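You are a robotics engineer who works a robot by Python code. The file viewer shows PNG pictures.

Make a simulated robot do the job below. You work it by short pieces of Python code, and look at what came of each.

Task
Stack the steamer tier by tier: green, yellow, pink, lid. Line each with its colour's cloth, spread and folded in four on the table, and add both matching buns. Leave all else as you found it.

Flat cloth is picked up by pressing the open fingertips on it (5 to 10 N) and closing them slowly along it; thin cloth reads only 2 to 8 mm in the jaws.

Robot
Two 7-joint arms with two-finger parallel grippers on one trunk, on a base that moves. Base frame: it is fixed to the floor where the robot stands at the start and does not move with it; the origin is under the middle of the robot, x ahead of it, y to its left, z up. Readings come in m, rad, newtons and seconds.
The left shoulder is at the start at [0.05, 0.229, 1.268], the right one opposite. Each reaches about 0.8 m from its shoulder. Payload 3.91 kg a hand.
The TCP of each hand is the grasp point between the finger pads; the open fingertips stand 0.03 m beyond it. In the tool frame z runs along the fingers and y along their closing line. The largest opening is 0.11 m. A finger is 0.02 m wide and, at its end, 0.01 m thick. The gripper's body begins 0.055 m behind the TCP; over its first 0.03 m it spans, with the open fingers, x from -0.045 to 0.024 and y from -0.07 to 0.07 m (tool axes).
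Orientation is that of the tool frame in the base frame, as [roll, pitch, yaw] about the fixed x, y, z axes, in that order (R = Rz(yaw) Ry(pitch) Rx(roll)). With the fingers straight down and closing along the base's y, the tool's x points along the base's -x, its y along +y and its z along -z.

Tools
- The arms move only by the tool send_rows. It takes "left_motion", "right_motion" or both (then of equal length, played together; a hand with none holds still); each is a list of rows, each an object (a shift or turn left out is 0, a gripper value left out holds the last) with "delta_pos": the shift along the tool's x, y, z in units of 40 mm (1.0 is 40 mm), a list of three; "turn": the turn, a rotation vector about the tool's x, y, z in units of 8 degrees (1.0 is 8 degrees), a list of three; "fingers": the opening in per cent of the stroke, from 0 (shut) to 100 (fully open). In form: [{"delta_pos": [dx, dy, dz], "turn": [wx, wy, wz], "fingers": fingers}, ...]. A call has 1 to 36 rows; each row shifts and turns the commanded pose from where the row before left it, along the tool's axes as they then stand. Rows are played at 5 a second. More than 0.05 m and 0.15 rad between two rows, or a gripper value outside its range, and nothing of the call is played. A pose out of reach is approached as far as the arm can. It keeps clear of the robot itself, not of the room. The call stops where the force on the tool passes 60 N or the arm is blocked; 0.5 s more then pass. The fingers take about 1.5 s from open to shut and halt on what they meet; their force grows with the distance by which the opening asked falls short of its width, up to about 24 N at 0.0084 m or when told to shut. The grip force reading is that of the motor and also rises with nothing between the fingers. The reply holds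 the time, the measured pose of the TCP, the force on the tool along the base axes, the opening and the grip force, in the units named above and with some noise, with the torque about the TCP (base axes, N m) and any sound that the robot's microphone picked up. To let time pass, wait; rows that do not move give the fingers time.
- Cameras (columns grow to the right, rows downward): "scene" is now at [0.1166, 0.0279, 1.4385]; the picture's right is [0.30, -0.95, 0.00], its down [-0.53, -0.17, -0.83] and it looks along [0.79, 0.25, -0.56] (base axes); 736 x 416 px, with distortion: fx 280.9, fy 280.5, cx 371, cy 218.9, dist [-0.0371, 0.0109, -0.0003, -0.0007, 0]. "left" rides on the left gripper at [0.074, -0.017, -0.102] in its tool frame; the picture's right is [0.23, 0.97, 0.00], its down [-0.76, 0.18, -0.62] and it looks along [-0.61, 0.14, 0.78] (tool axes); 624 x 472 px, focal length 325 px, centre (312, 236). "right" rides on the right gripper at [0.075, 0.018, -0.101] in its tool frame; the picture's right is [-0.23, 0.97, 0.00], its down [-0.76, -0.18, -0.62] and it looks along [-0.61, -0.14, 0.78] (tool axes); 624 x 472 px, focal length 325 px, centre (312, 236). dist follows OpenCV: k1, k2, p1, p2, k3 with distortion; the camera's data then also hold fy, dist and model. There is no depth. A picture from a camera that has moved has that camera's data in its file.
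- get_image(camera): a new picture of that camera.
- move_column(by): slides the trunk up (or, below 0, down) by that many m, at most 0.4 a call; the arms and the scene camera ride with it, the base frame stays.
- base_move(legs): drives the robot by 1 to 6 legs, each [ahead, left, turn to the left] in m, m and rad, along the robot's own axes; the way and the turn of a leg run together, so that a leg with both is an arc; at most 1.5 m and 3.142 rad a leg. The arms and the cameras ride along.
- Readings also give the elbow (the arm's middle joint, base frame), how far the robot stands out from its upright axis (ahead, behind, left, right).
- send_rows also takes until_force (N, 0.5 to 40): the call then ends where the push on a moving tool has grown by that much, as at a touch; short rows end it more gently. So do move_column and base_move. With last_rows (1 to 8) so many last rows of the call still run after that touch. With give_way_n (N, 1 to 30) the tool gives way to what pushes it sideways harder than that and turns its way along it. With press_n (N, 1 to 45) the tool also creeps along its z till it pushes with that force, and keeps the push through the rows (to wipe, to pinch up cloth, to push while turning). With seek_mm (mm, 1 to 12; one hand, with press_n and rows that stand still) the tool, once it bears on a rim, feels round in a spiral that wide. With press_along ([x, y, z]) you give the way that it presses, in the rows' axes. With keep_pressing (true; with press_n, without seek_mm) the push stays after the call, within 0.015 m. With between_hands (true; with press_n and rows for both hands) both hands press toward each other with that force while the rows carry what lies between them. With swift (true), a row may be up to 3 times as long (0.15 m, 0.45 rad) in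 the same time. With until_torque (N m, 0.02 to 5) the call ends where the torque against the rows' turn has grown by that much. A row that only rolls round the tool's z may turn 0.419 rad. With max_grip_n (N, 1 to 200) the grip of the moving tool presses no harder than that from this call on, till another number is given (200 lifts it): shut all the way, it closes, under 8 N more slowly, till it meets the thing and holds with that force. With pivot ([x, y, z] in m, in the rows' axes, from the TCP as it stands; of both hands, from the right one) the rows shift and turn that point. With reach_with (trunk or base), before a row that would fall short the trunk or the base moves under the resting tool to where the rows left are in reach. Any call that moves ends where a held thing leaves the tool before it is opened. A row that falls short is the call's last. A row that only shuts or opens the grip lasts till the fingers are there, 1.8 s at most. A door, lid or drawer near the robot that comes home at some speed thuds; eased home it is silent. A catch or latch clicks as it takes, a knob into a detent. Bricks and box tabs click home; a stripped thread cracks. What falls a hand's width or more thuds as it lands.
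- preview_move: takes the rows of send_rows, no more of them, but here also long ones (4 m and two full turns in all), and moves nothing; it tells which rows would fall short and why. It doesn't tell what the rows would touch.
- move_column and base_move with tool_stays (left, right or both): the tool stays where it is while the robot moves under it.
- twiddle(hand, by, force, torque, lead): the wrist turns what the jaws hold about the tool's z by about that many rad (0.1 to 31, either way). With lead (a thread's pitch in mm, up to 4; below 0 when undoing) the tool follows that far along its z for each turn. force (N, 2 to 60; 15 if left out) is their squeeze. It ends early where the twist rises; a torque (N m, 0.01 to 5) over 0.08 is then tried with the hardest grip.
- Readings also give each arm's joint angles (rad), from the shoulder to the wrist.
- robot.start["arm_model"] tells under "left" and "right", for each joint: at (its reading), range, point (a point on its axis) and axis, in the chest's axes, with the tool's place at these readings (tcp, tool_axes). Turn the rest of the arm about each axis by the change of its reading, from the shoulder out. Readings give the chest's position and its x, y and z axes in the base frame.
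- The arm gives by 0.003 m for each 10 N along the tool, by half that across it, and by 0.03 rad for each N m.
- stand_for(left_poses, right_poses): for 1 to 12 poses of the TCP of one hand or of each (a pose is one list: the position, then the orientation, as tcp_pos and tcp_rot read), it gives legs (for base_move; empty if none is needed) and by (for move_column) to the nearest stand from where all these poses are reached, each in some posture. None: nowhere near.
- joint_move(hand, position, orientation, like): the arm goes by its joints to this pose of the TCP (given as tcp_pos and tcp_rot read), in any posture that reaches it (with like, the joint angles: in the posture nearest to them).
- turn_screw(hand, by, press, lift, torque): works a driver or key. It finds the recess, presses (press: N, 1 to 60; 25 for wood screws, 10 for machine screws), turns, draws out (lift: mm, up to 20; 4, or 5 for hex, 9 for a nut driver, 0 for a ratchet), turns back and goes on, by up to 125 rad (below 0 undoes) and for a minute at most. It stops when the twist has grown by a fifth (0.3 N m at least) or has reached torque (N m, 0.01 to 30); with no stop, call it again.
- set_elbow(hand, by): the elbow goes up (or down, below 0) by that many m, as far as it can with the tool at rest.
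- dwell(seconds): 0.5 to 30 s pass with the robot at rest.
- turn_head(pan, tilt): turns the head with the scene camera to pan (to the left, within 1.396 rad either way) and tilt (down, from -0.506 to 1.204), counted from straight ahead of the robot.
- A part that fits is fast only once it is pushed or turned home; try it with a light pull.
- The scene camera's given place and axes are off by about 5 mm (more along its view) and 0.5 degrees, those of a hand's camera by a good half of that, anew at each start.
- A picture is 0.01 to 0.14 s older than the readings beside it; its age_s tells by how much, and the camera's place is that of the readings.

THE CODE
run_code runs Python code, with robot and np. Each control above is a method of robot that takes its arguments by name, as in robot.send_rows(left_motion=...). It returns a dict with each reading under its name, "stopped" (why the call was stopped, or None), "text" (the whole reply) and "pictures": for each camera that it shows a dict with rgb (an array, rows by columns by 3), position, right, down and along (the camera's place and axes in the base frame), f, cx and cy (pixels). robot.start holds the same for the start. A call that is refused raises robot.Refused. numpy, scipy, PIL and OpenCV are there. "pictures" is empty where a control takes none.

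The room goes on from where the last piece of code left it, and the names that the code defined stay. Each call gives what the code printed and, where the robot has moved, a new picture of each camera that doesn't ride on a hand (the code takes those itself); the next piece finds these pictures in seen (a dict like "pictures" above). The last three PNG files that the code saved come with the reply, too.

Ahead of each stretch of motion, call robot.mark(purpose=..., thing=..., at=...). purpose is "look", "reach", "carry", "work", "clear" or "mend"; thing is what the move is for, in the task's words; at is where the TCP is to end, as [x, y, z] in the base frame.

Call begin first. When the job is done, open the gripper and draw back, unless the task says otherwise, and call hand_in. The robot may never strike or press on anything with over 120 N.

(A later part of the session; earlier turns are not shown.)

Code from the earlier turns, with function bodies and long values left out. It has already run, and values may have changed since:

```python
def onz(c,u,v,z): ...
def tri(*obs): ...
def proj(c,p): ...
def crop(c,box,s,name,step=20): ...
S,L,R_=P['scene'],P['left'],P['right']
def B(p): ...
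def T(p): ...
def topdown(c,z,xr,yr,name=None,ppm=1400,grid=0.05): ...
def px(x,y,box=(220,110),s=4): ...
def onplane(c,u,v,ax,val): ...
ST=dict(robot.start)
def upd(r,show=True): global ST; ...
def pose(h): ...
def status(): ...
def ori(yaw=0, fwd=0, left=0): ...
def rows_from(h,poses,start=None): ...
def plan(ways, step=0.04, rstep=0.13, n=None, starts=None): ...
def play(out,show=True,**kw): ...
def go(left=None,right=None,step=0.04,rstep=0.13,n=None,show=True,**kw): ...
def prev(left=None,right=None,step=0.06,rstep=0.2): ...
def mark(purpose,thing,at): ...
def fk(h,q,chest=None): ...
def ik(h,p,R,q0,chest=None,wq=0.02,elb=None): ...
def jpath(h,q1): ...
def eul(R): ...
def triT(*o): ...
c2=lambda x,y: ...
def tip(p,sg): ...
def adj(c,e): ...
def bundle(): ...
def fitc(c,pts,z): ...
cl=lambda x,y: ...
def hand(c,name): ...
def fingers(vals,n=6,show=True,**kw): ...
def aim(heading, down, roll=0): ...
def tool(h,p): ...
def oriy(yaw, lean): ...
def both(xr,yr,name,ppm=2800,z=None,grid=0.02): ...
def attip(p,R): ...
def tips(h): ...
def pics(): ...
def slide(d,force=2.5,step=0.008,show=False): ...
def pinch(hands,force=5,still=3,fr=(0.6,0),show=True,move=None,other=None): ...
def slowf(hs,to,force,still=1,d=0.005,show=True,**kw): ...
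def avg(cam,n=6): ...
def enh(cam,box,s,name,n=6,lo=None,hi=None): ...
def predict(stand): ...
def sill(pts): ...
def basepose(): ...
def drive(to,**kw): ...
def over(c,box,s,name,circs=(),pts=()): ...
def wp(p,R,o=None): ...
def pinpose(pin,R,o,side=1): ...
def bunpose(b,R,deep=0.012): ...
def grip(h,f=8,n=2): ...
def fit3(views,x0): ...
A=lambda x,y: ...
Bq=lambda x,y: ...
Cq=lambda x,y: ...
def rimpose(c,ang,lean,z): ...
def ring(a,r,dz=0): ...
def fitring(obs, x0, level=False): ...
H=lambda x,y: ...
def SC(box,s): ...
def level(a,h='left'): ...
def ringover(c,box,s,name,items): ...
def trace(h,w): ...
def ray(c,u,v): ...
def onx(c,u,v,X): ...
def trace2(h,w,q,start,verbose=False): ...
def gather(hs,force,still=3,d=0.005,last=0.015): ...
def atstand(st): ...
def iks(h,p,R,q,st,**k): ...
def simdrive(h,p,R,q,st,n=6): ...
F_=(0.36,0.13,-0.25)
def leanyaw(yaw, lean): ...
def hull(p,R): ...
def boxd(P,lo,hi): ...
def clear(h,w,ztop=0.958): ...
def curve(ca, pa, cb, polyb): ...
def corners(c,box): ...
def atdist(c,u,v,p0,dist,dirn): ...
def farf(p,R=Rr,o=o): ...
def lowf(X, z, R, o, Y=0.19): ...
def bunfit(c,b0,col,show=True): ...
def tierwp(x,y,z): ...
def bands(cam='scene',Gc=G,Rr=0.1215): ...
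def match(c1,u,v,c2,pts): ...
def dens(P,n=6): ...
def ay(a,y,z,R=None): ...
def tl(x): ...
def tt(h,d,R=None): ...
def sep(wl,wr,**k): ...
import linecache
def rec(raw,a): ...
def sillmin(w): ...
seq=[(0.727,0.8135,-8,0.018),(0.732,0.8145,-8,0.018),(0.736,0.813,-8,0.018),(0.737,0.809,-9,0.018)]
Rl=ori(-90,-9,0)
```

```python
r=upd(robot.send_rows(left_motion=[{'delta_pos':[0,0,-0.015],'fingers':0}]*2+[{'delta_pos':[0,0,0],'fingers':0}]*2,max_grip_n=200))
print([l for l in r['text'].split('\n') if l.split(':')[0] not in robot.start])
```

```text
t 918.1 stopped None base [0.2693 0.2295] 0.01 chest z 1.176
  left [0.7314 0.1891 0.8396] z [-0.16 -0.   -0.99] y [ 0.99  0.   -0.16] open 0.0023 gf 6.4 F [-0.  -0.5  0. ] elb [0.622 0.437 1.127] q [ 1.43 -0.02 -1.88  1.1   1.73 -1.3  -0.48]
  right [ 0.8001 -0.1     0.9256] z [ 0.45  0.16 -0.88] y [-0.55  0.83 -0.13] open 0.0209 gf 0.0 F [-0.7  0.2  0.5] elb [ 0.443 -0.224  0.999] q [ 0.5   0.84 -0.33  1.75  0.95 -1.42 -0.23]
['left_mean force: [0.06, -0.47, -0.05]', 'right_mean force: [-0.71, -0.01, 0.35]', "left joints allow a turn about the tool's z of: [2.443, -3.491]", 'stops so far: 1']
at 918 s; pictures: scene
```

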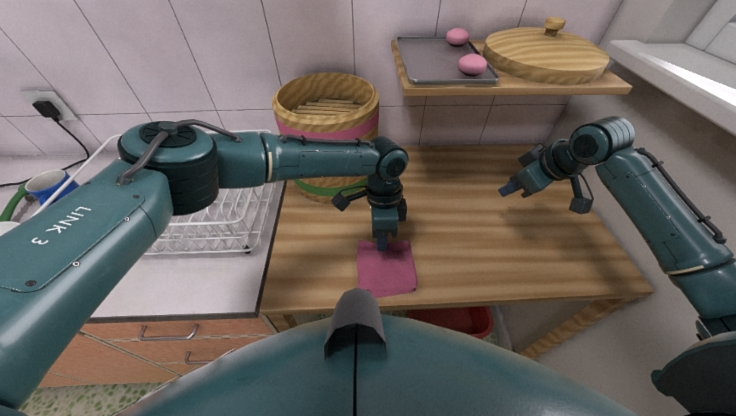

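```python
Rl=ori(-90,-5,0)
mark('reach','pink cloth',attip(np.array([0.72,0.188,0.805]),Rl))
play({'left':[wp((0.723,0.188,0.814),ori(-90,-7,0)),wp((0.719,0.187,0.819),Rl)]},False)
pics();hand(L,'l0.png')
play({'left':[wp((0.72,0.187,0.819),Rl,0.014),wp((0.721,0.187,0.816),Rl,0.014),wp((0.7205,0.187,0.81),Rl,0.014),wp((0.72,0.187,0.8055),Rl,0.014)]})
pics();hand(L,'l.png');topdown(S,0.803,(0.56,0.80),(0.08,0.30),'s.png',4000,0.02)
```

```text
["left joints allow a turn about the tool's z of: [2.618, -3.316]", 'stops so far: 1']
["left joints allow a turn about the tool's z of: [2.618, -3.316]", 'stops so far: 1']
t 920.3 stopped None base [0.2693 0.2295] 0.01 chest z 1.176
  left [0.7236 0.1871 0.8352] z [-0.09  0.   -1.  ] y [ 1.    0.   -0.09] open 0.0142 gf 0.1 F [ 0.1 -0.5  0. ] elb [0.623 0.442 1.129] q [ 1.44 -0.   -1.91  1.2   1.66 -1.25 -0.39]
  right [ 0.8001 -0.1     0.9256] z [ 0.45  0.16 -0.88] y [-0.55  0.83 -0.13] open 0.0209 gf 0.0 F [-0.9  0.1  0.4] elb [ 0.443 -0.224  0.999] q [ 0.5   0.84 -0.33  1.75  0.95 -1.42 -0.23]
at 920 s; pictures: scene, l0.png, l.png, s.png
```

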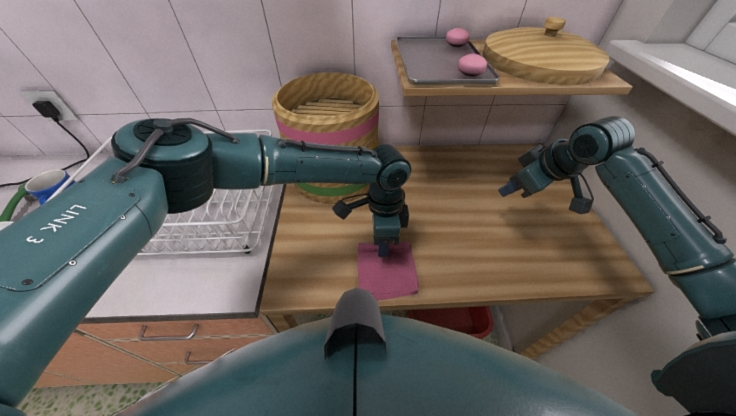

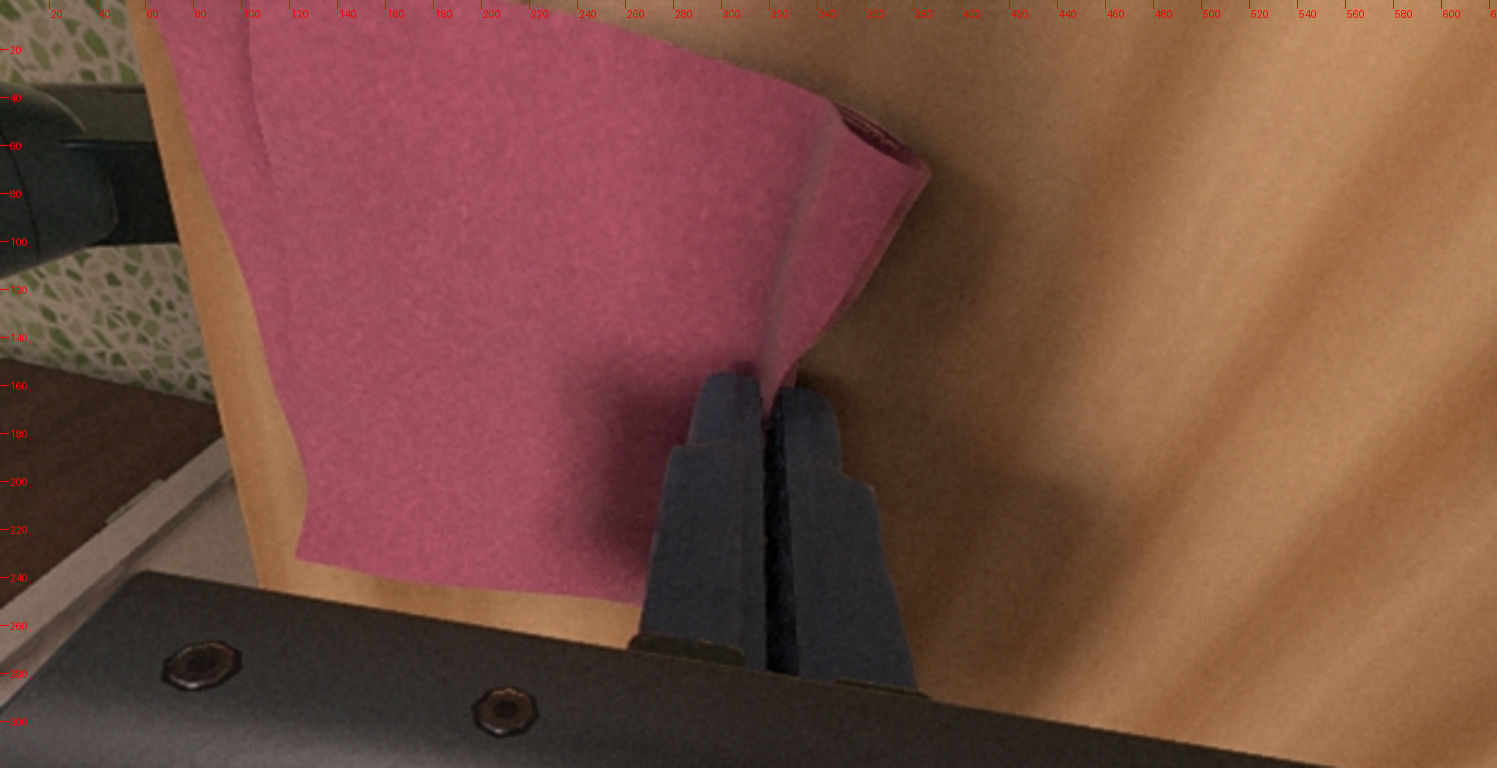

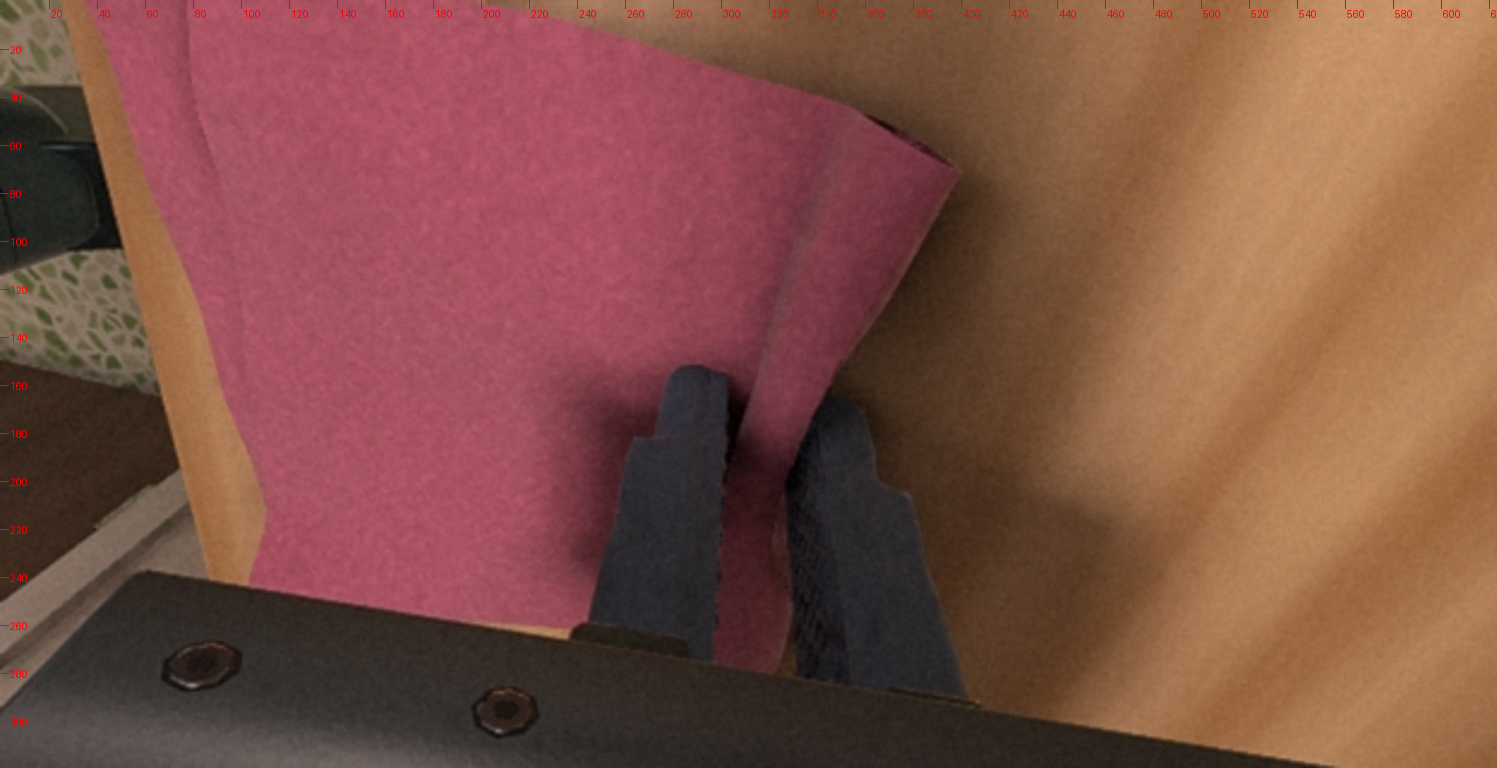

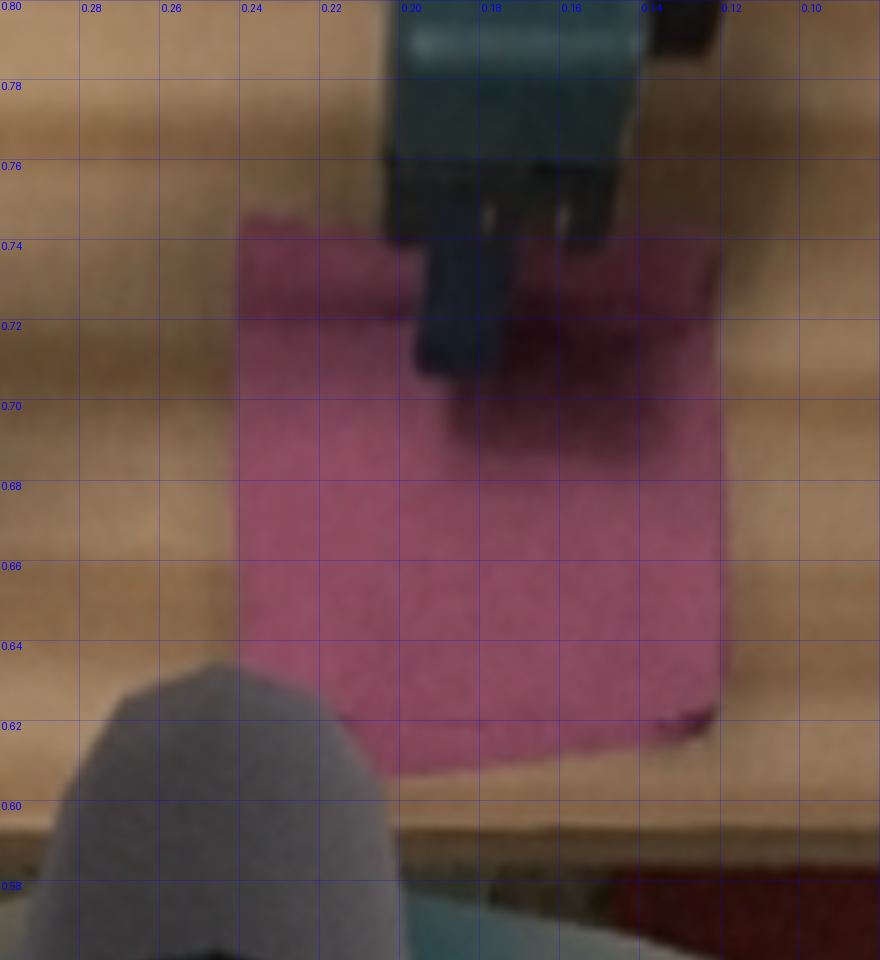

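```python
play({'left':[wp((0.7185,0.187,0.8038),ori(-90,-4,0),0.0),wp((0.7165,0.187,0.8038),ori(-90,-4,0),0.0)]+[wp((0.7165,0.187,0.8038),ori(-90,-4,0),0.0)]*4},True,max_grip_n=200)
pics();hand(L,'l.png');topdown(S,0.803,(0.56,0.80),(0.08,0.30),'s.png',4000,0.02)
```

```text
['left_mean force: [0.91, -0.76, 1.95]', 'right_mean force: [-0.61, -0.06, 0.37]', "left joints allow a turn about the tool's z of: [2.618, -3.316]", 'stops so far: 1']
t 921.6 stopped None base [0.2693 0.2295] 0.01 chest z 1.176
  left [0.7185 0.1867 0.8345] z [-0.06 -0.   -1.  ] y [ 1.   -0.   -0.06] open 0.0036 gf 3.3 F [ 0.8 -1.   2.1] elb [0.623 0.447 1.132] q [ 1.45  0.01 -1.92  1.25  1.63 -1.23 -0.35]
  right [ 0.8001 -0.1     0.9256] z [ 0.45  0.16 -0.88] y [-0.55  0.83 -0.13] open 0.0209 gf 0.0 F [-0.6  0.   0.4] elb [ 0.443 -0.224  0.999] q [ 0.5   0.84 -0.33  1.75  0.95 -1.42 -0.23]
at 922 s; pictures: scene, l.png, s.png
```

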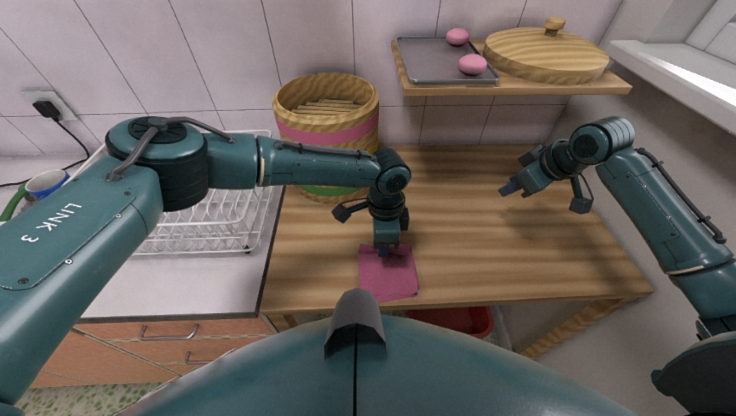

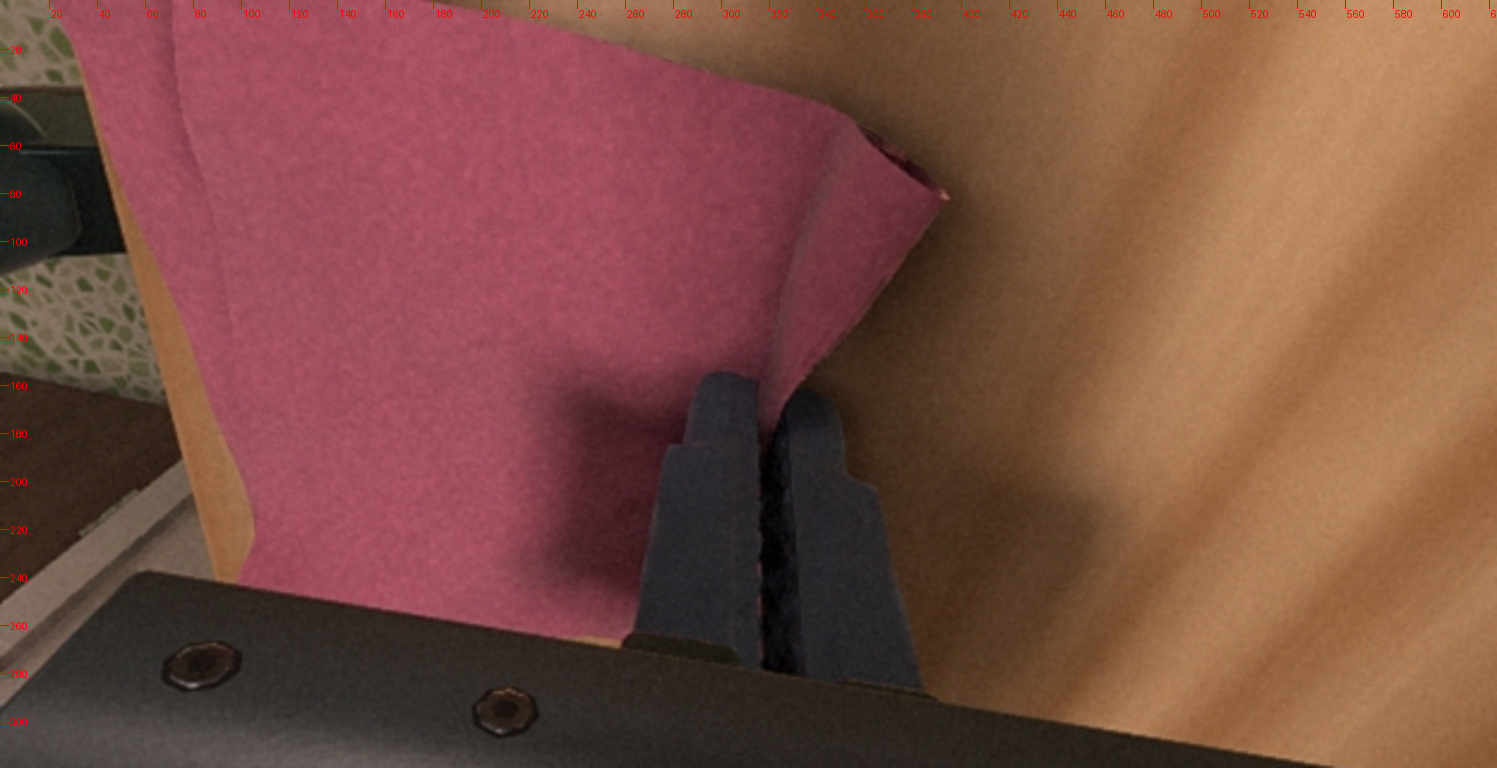

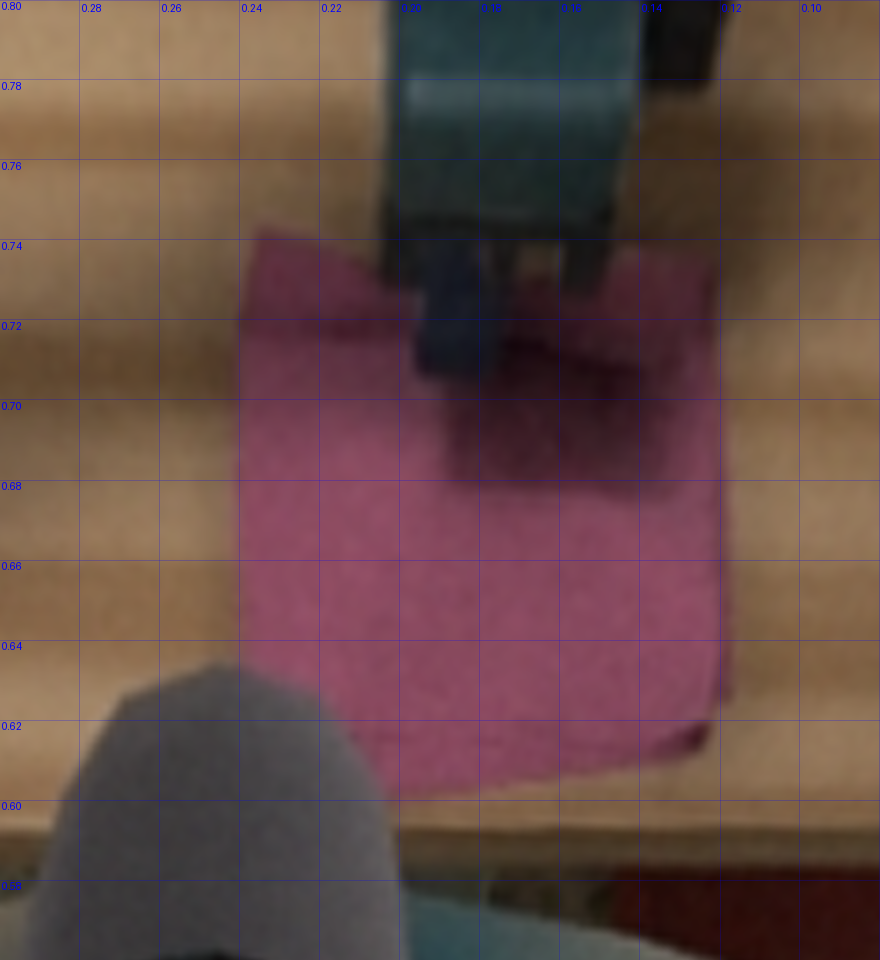

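```python
r=upd(robot.send_rows(left_motion=[{'delta_pos':[0,0,-0.04],'fingers':0}]*2+[{'delta_pos':[0,0,0],'fingers':0}]*2,max_grip_n=200))
pics();hand(L,'l.png')
```

```text
t 922.5 stopped None base [0.2693 0.2295] 0.01 chest z 1.176
  left [0.7179 0.1871 0.8378] z [-0.07 -0.   -1.  ] y [ 1.   -0.   -0.07] open 0.0023 gf 24.2 F [ 0.2 -0.5  0. ] elb [0.624 0.447 1.133] q [ 1.45  0.01 -1.91  1.26  1.63 -1.23 -0.35]
  right [ 0.8001 -0.1     0.9256] z [ 0.45  0.16 -0.88] y [-0.55  0.83 -0.13] open 0.0209 gf 0.0 F [-0.7  0.1  0.3] elb [ 0.443 -0.224  0.999] q [ 0.5   0.84 -0.33  1.75  0.95 -1.42 -0.23]
at 923 s; pictures: scene, l.png
```

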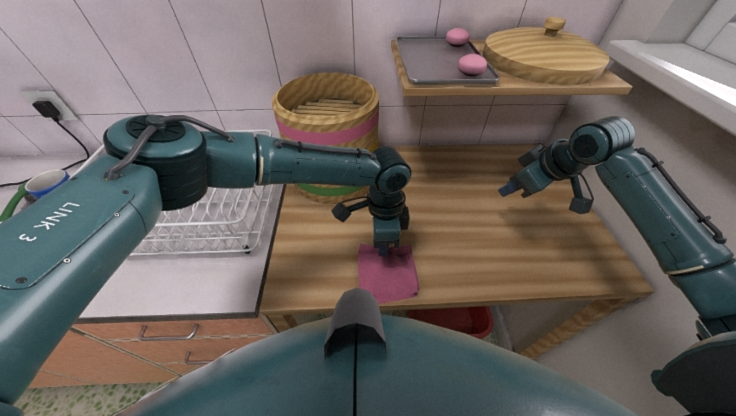

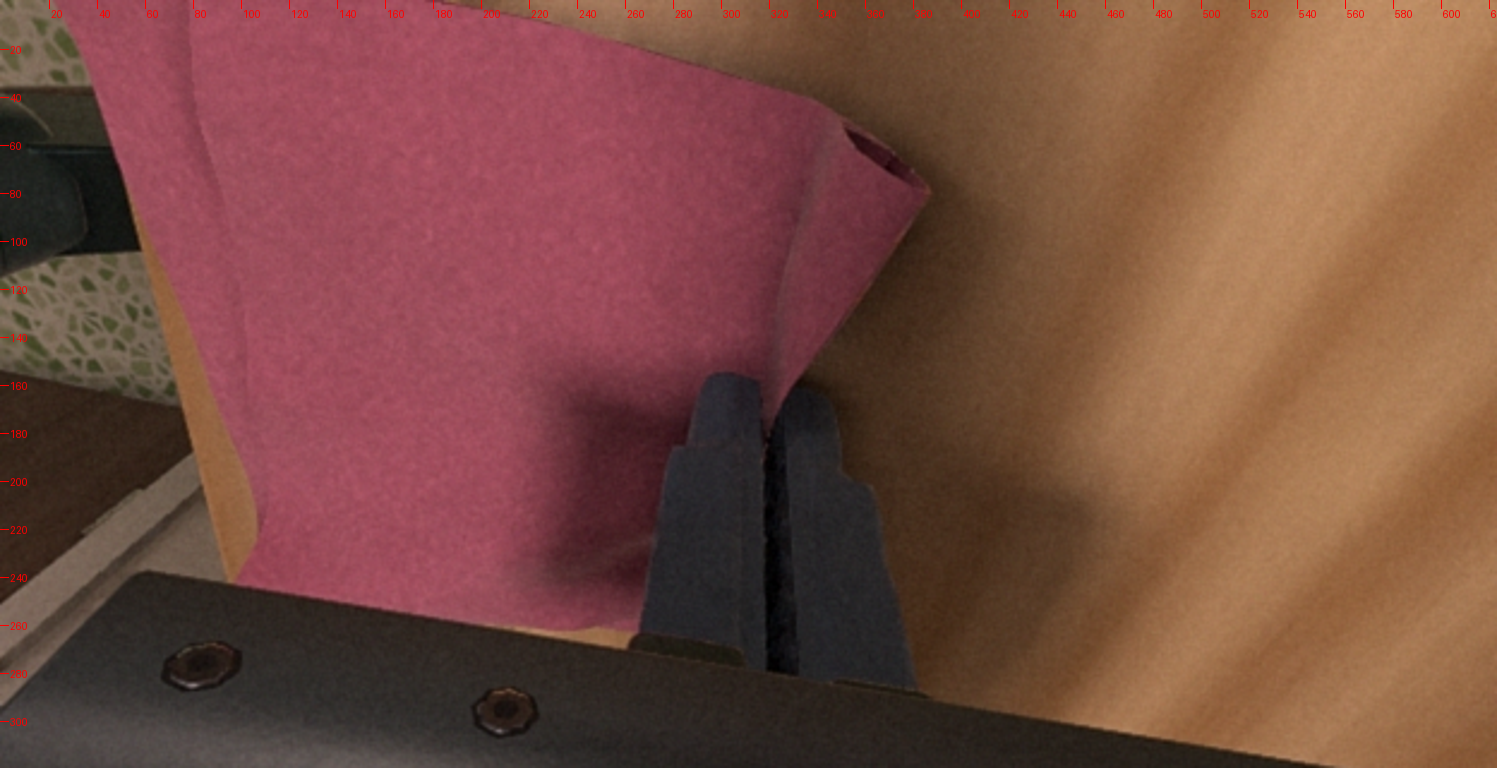

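```python
mark('carry','pink cloth',(0.75,0.205,1.14))
go(left=[wp((0.715,0.187,0.835),ori(-90,-3,0)),wp((0.705,0.189,0.895),ori(-90,-2,0))],step=0.02)
pics();hand(L,'l.png');crop(S,(320,200,440,310),8,'s.png',10)
```

```text
["left joints allow a turn about the tool's z of: [2.618, -3.316]", 'stops so far: 1']
t 924.2 stopped None base [0.2693 0.2295] 0.01 chest z 1.1768
  left [0.7064 0.1892 0.9246] z [-0.03 -0.01 -1.  ] y [ 1.    0.   -0.03] open 0.0023 gf 23.8 F [-0.  -0.6 -0.1] elb [0.627 0.468 1.19 ] q [ 1.63  0.08 -1.85  1.45  1.7  -1.31 -0.24]
  right [ 0.8002 -0.0999  0.9257] z [ 0.45  0.16 -0.88] y [-0.55  0.83 -0.13] open 0.0209 gf 0.1 F [-0.7  0.2  0.3] elb [ 0.443 -0.224  1.   ] q [ 0.5   0.84 -0.33  1.75  0.95 -1.42 -0.23]
at 924 s; pictures: scene, l.png, s.png
```

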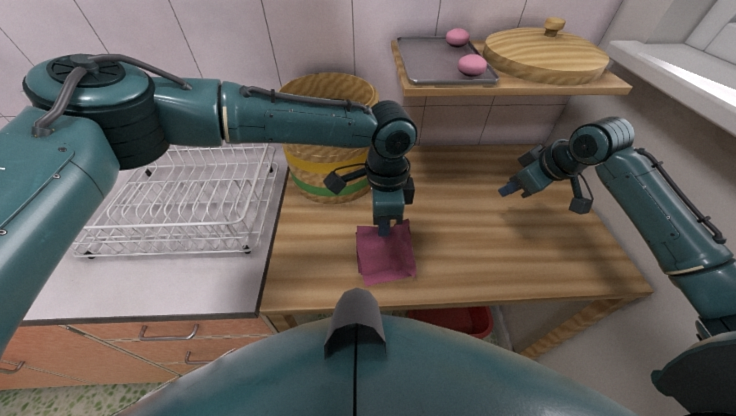

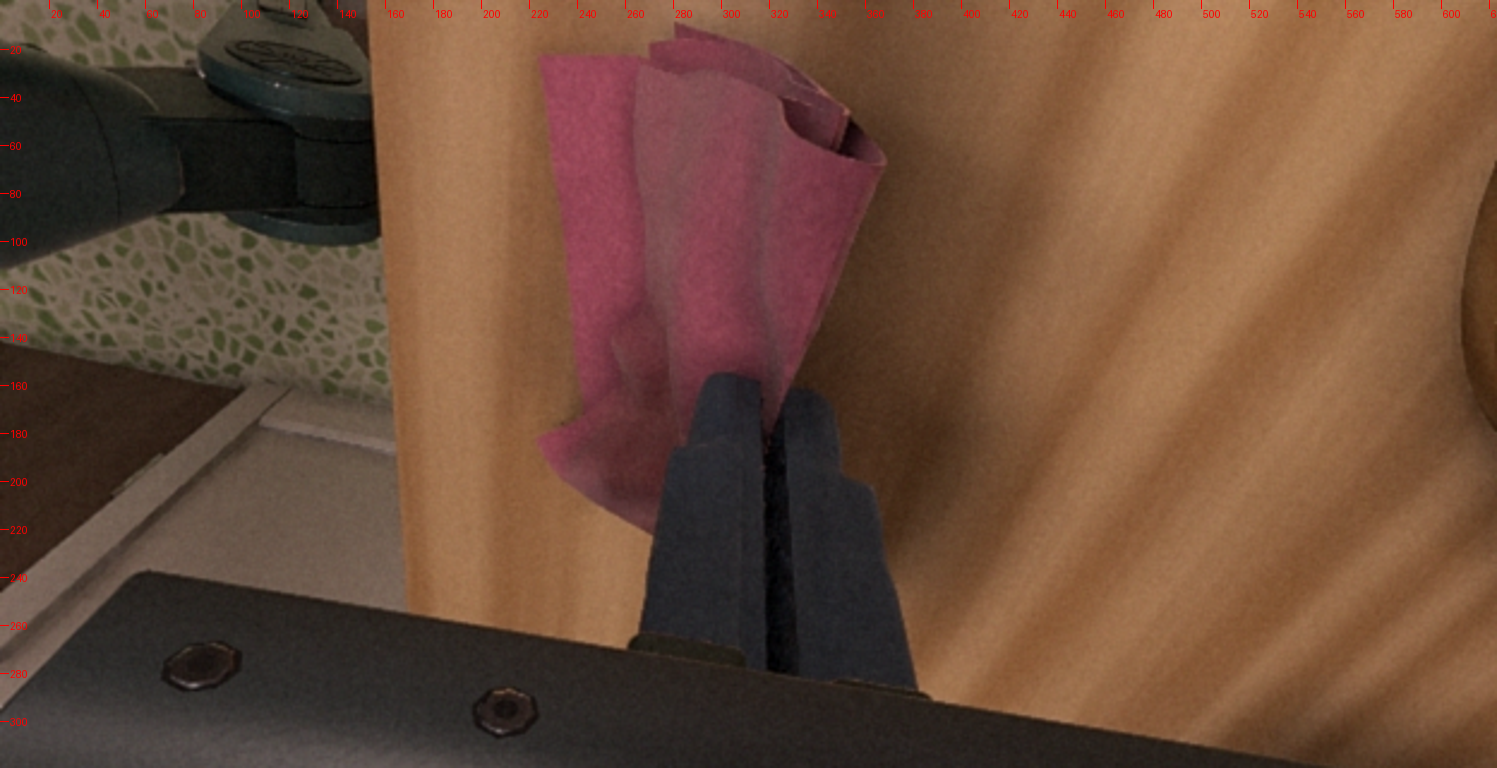

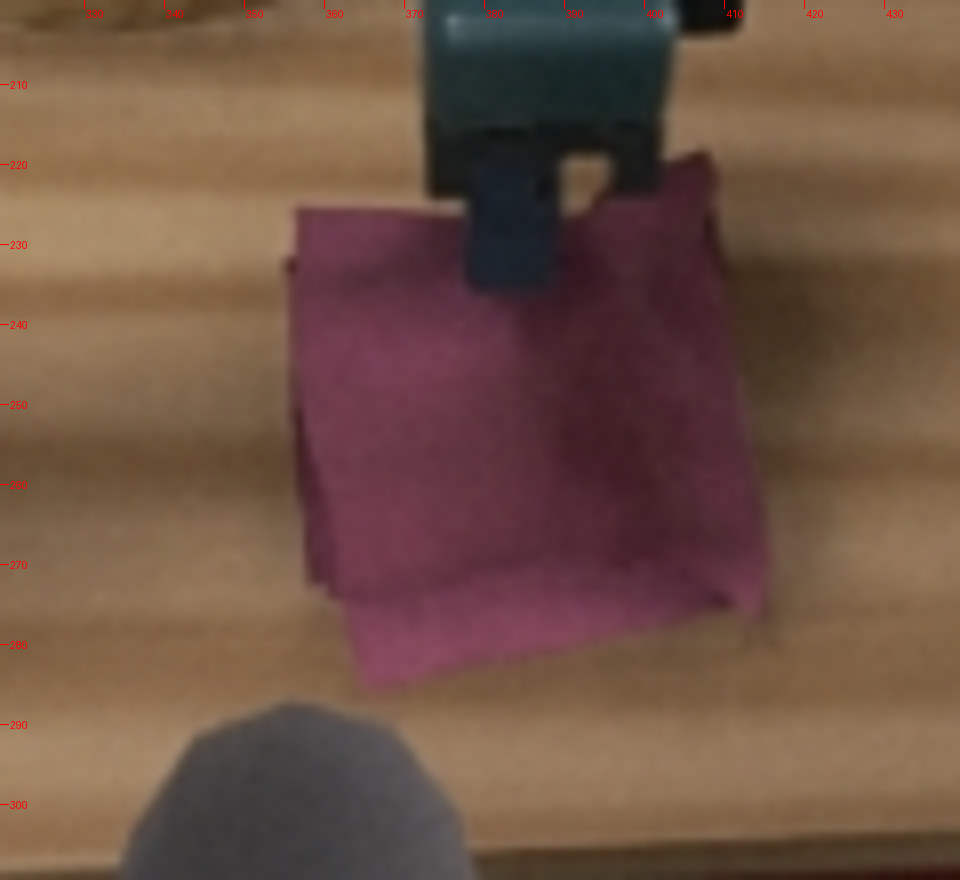

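```python
go(left=[wp((0.70,0.192,0.96),ori(-90,-1,0))],step=0.02,show=False)
pics();hand(L,'l0.png');crop(S,(320,170,440,300),8,'s0.png',10)
wl=[wp((0.72,0.198,1.05),ori(-80,2,-2)),wp((0.75,0.205,1.117),ori(-68,4,-4))]
trace('left',wl);clear('left',wl,1.036)
```

```text
["left joints allow a turn about the tool's z of: [2.793, -3.316]", 'stops so far: 1']
left sill 0.527 err 0.0 0.0 end q [ 1.97  0.15 -1.62  1.32  1.91 -1.59 -0.02] elbow [0.602 0.487 1.296] wrist [0.735 0.22  1.336]
left shelf, stack, back wall, right wall [0.1   0.118 0.301 0.516]
at 926 s; pictures: scene, l0.png, s0.png
```

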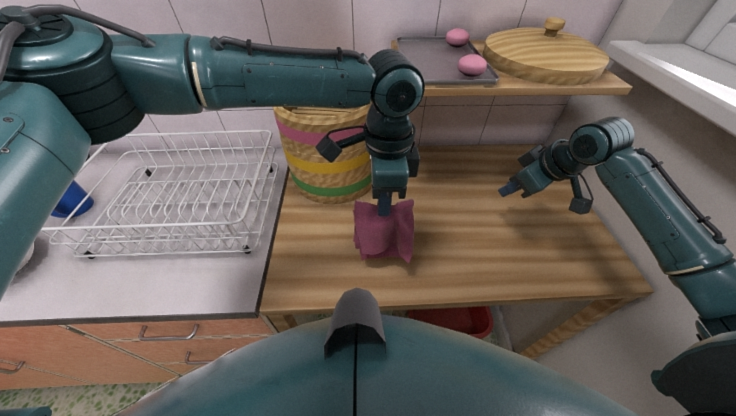

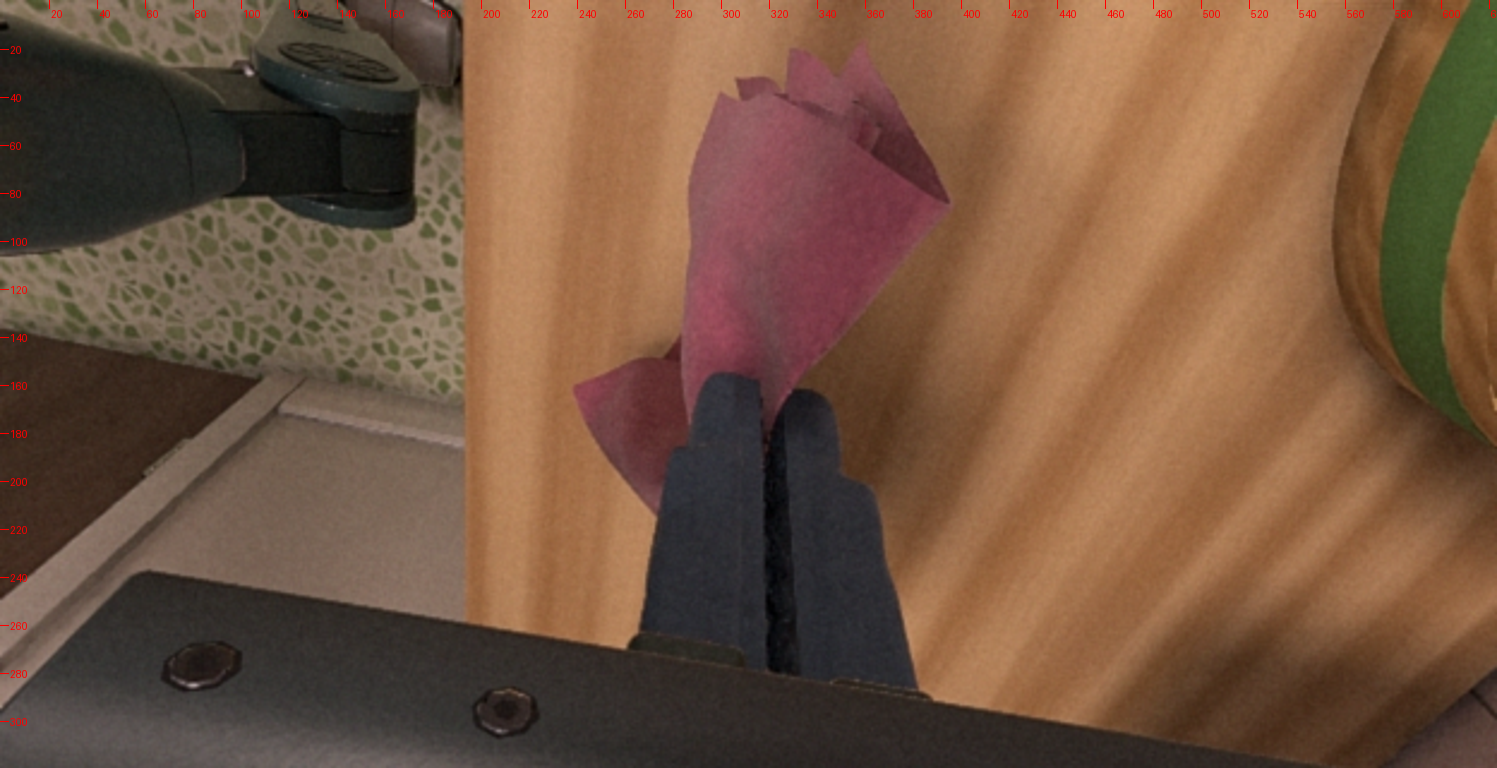

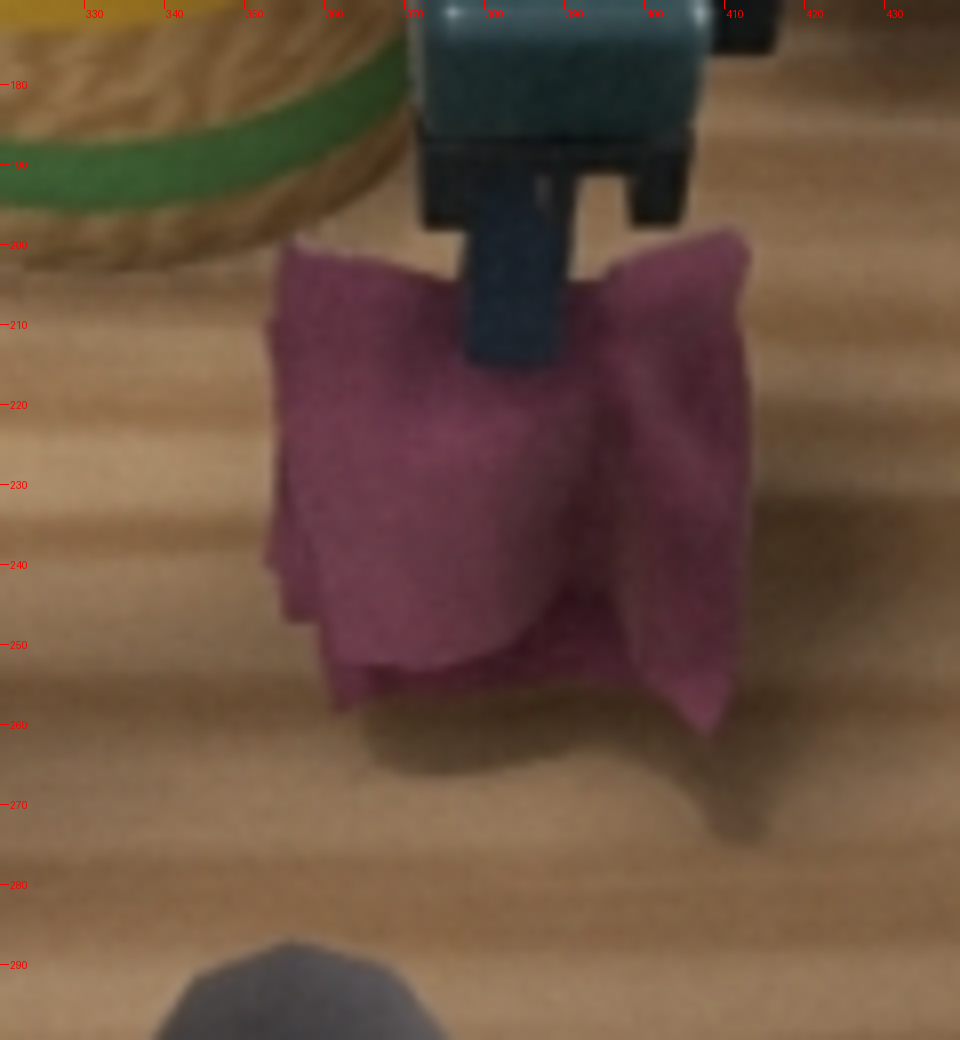

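```python
wl=[wp((0.72,0.205,1.05),ori(-80,2,-2)),wp((0.75,0.222,1.122),ori(-68,4,-4))]
go(left=wl,step=0.03,show=False)
upd(robot.set_elbow(hand='right',by=-0.065))
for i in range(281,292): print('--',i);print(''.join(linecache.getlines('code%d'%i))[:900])
pics();hand(L,'l.png')
```

```text
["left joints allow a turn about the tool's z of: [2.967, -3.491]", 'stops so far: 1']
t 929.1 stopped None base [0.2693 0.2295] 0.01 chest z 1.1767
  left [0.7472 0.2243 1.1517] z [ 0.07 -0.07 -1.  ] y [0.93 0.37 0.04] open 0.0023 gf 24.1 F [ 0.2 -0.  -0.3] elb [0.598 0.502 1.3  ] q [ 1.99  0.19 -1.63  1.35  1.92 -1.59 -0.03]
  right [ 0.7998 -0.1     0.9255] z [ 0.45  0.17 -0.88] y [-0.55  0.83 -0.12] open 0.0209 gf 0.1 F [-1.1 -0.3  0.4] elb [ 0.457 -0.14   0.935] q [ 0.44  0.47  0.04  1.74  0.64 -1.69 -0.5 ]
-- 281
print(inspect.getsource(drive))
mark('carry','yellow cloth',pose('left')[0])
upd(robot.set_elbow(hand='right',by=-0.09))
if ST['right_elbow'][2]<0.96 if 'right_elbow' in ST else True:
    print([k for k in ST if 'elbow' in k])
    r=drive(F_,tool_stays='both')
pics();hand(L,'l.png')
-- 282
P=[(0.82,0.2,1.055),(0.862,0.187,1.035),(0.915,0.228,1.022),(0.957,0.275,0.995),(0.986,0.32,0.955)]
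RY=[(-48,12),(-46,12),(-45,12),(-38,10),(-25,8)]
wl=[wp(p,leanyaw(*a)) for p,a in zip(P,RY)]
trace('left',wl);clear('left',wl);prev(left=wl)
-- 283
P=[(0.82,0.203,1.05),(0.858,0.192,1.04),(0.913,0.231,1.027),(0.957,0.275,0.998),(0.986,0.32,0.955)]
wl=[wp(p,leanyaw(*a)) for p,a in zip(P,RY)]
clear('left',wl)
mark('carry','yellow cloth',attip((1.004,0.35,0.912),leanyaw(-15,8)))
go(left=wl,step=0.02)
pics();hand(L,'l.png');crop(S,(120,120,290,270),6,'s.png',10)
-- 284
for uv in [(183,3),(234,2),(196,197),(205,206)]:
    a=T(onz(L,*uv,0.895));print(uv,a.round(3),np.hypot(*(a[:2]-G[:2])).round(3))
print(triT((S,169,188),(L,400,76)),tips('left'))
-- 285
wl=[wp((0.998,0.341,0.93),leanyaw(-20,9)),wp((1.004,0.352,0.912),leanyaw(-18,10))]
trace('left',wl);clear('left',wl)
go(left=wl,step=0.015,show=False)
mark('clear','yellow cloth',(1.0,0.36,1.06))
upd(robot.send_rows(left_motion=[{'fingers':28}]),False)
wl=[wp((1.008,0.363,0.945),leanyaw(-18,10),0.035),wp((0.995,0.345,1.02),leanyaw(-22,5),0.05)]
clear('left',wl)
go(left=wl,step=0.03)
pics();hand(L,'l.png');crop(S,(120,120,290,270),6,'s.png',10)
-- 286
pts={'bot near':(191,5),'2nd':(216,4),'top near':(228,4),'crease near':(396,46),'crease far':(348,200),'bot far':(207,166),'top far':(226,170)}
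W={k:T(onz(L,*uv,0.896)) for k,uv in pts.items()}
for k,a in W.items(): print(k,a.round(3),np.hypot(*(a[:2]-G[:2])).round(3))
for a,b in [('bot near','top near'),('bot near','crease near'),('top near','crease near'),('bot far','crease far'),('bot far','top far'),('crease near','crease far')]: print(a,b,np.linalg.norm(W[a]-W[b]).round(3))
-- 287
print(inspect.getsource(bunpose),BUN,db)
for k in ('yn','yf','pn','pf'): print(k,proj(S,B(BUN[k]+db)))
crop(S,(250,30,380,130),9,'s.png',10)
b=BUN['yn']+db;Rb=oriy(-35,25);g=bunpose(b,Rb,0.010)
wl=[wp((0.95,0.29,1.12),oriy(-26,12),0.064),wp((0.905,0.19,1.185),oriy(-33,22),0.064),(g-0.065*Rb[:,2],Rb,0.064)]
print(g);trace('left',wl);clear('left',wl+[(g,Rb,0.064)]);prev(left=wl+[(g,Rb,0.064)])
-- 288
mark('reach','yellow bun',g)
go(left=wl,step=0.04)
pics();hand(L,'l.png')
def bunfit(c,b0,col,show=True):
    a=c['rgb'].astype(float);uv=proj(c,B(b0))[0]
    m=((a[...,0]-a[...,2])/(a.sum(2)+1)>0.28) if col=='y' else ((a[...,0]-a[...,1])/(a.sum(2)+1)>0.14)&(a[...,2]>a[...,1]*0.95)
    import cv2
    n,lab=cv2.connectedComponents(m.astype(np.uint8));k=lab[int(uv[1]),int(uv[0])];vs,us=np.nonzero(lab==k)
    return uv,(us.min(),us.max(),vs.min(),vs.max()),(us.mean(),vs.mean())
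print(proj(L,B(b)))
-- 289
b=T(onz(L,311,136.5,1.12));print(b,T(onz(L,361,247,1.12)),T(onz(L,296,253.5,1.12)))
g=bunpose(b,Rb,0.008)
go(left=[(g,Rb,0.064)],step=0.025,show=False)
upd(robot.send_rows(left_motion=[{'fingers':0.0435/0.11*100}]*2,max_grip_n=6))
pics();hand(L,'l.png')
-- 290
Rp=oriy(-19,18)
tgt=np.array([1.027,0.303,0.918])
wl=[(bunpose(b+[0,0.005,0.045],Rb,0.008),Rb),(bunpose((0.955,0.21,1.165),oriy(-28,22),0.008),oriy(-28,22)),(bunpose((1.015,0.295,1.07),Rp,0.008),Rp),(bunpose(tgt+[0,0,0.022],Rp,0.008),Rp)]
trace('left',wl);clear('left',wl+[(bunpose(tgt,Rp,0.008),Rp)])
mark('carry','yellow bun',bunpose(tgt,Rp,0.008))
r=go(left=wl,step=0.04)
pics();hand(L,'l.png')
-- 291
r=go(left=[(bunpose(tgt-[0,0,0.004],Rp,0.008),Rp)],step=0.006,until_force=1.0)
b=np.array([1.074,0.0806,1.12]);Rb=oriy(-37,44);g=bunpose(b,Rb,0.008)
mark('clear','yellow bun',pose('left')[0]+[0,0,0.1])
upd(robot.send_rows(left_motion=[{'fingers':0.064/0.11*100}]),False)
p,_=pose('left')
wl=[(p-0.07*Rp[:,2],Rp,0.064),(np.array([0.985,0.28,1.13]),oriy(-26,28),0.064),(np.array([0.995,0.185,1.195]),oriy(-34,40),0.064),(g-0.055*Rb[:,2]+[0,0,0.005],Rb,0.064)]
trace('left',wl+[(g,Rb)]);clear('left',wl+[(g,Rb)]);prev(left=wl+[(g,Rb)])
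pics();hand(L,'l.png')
at 929 s; pictures: scene, l.png
```

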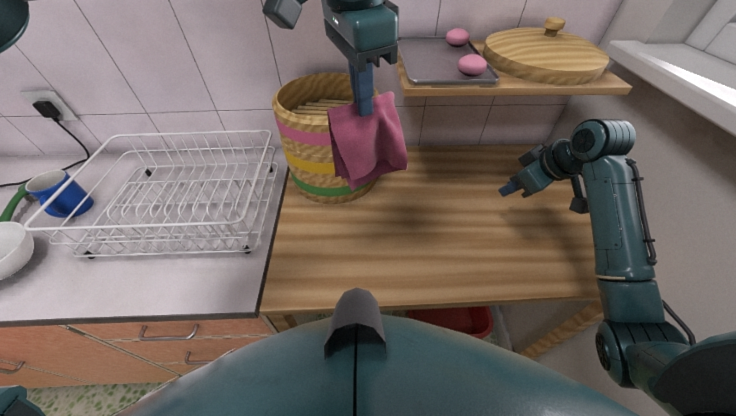

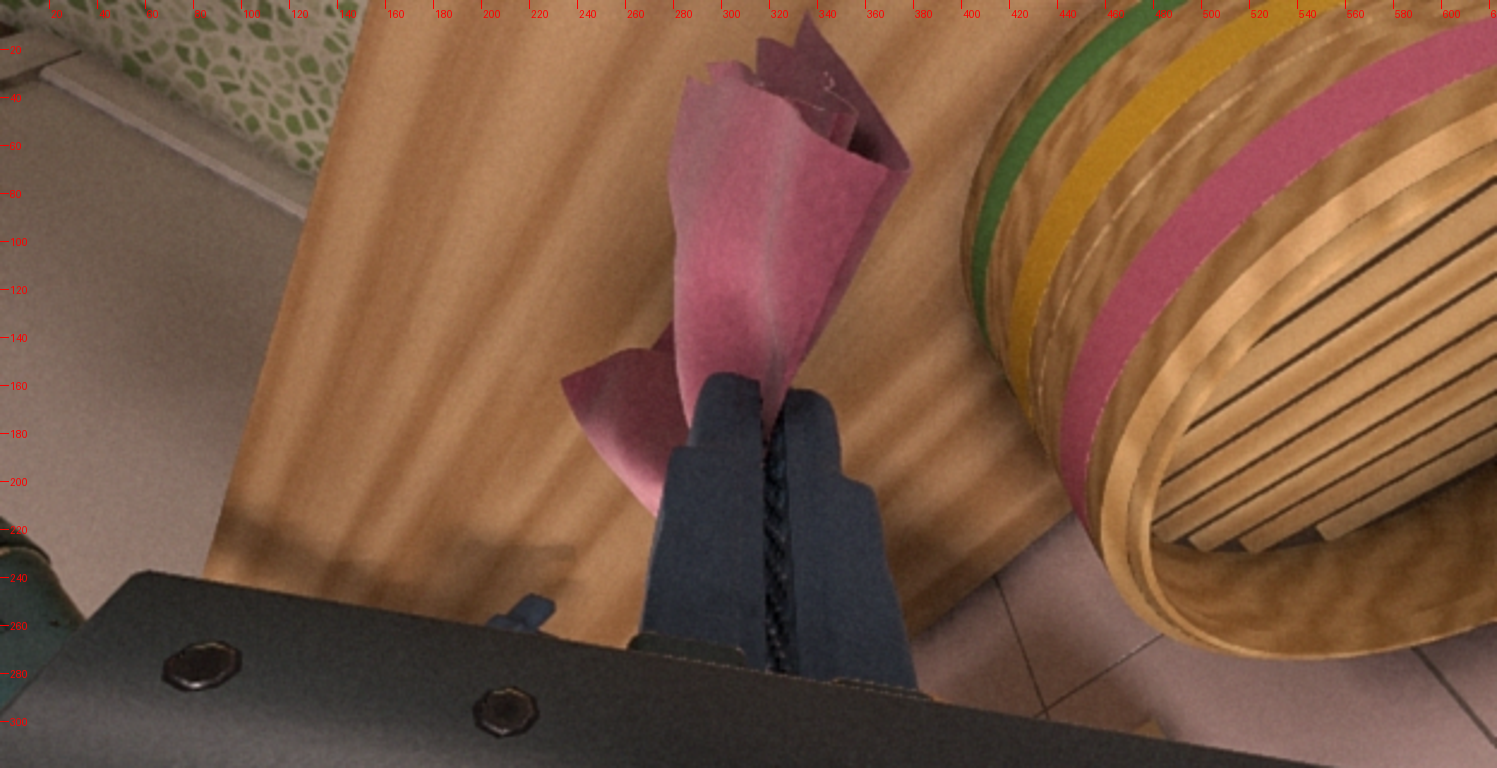

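```python
r=drive(F_,tool_stays='both')
pics();hand(L,'l.png')
P=[(0.815,0.222,1.127),(0.852,0.212,1.117),(0.91,0.238,1.104),(0.957,0.277,1.075),(0.986,0.32,1.032),(0.998,0.341,1.007),(1.004,0.352,0.989)]
RY=[(-55,10),(-51,12),(-46,12),(-38,10),(-25,8),(-20,9),(-18,10)]
wl=[wp(p,leanyaw(*a)) for p,a in zip(P,RY)]
trace('left',wl);clear('left',wl,1.036);prev(left=wl)
for k in range(1,8): clear('left',wl[:k],1.036)
```

```text
t 932.9 stopped None base [0.3608 0.131 ] -0.244 chest z 1.177
  left [0.7472 0.224  1.1514] z [ 0.07 -0.07 -1.  ] y [0.93 0.37 0.04] open 0.0023 gf 24.0 F [ 0.2 -0.  -0.1] elb [0.689 0.527 1.282] q [ 2.12  0.94 -1.61  2.13  2.   -1.66  0.28]
  right [ 0.8015 -0.0999  0.9257] z [ 0.46  0.17 -0.87] y [-0.55  0.83 -0.13] open 0.0209 gf 0.2 F [-0.7  0.2  0.1] elb [ 0.484 -0.194  0.909] q [ 0.44  0.2  -0.36  1.96  0.46 -1.78 -0.31]
[0.10196796893743801, -0.08792971724946709, -0.26] ['stops so far: 1']
left sill 0.606 err 0.0 0.0 end q [ 1.75  0.82 -1.82  1.01  1.91 -1.52  0.09] elbow [0.734 0.492 1.212] wrist [1.016 0.388 1.206]
left shelf, stack, back wall, right wall [0.069 0.027 0.058 0.53 ]
every row is in reach
left shelf, stack, back wall, right wall [0.102 0.127 0.214 0.54 ]
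left shelf, stack, back wall, right wall [0.073 0.108 0.176 0.53 ]
left shelf, stack, back wall, right wall [0.067 0.095 0.122 0.53 ]
left shelf, stack, back wall, right wall [0.069 0.083 0.085 0.53 ]
left shelf, stack, back wall, right wall [0.069 0.068 0.073 0.53 ]
left shelf, stack, back wall, right wall [0.069 0.043 0.064 0.53 ]
left shelf, stack, back wall, right wall [0.069 0.027 0.058 0.53 ]
at 934 s; pictures: scene, l.png
```

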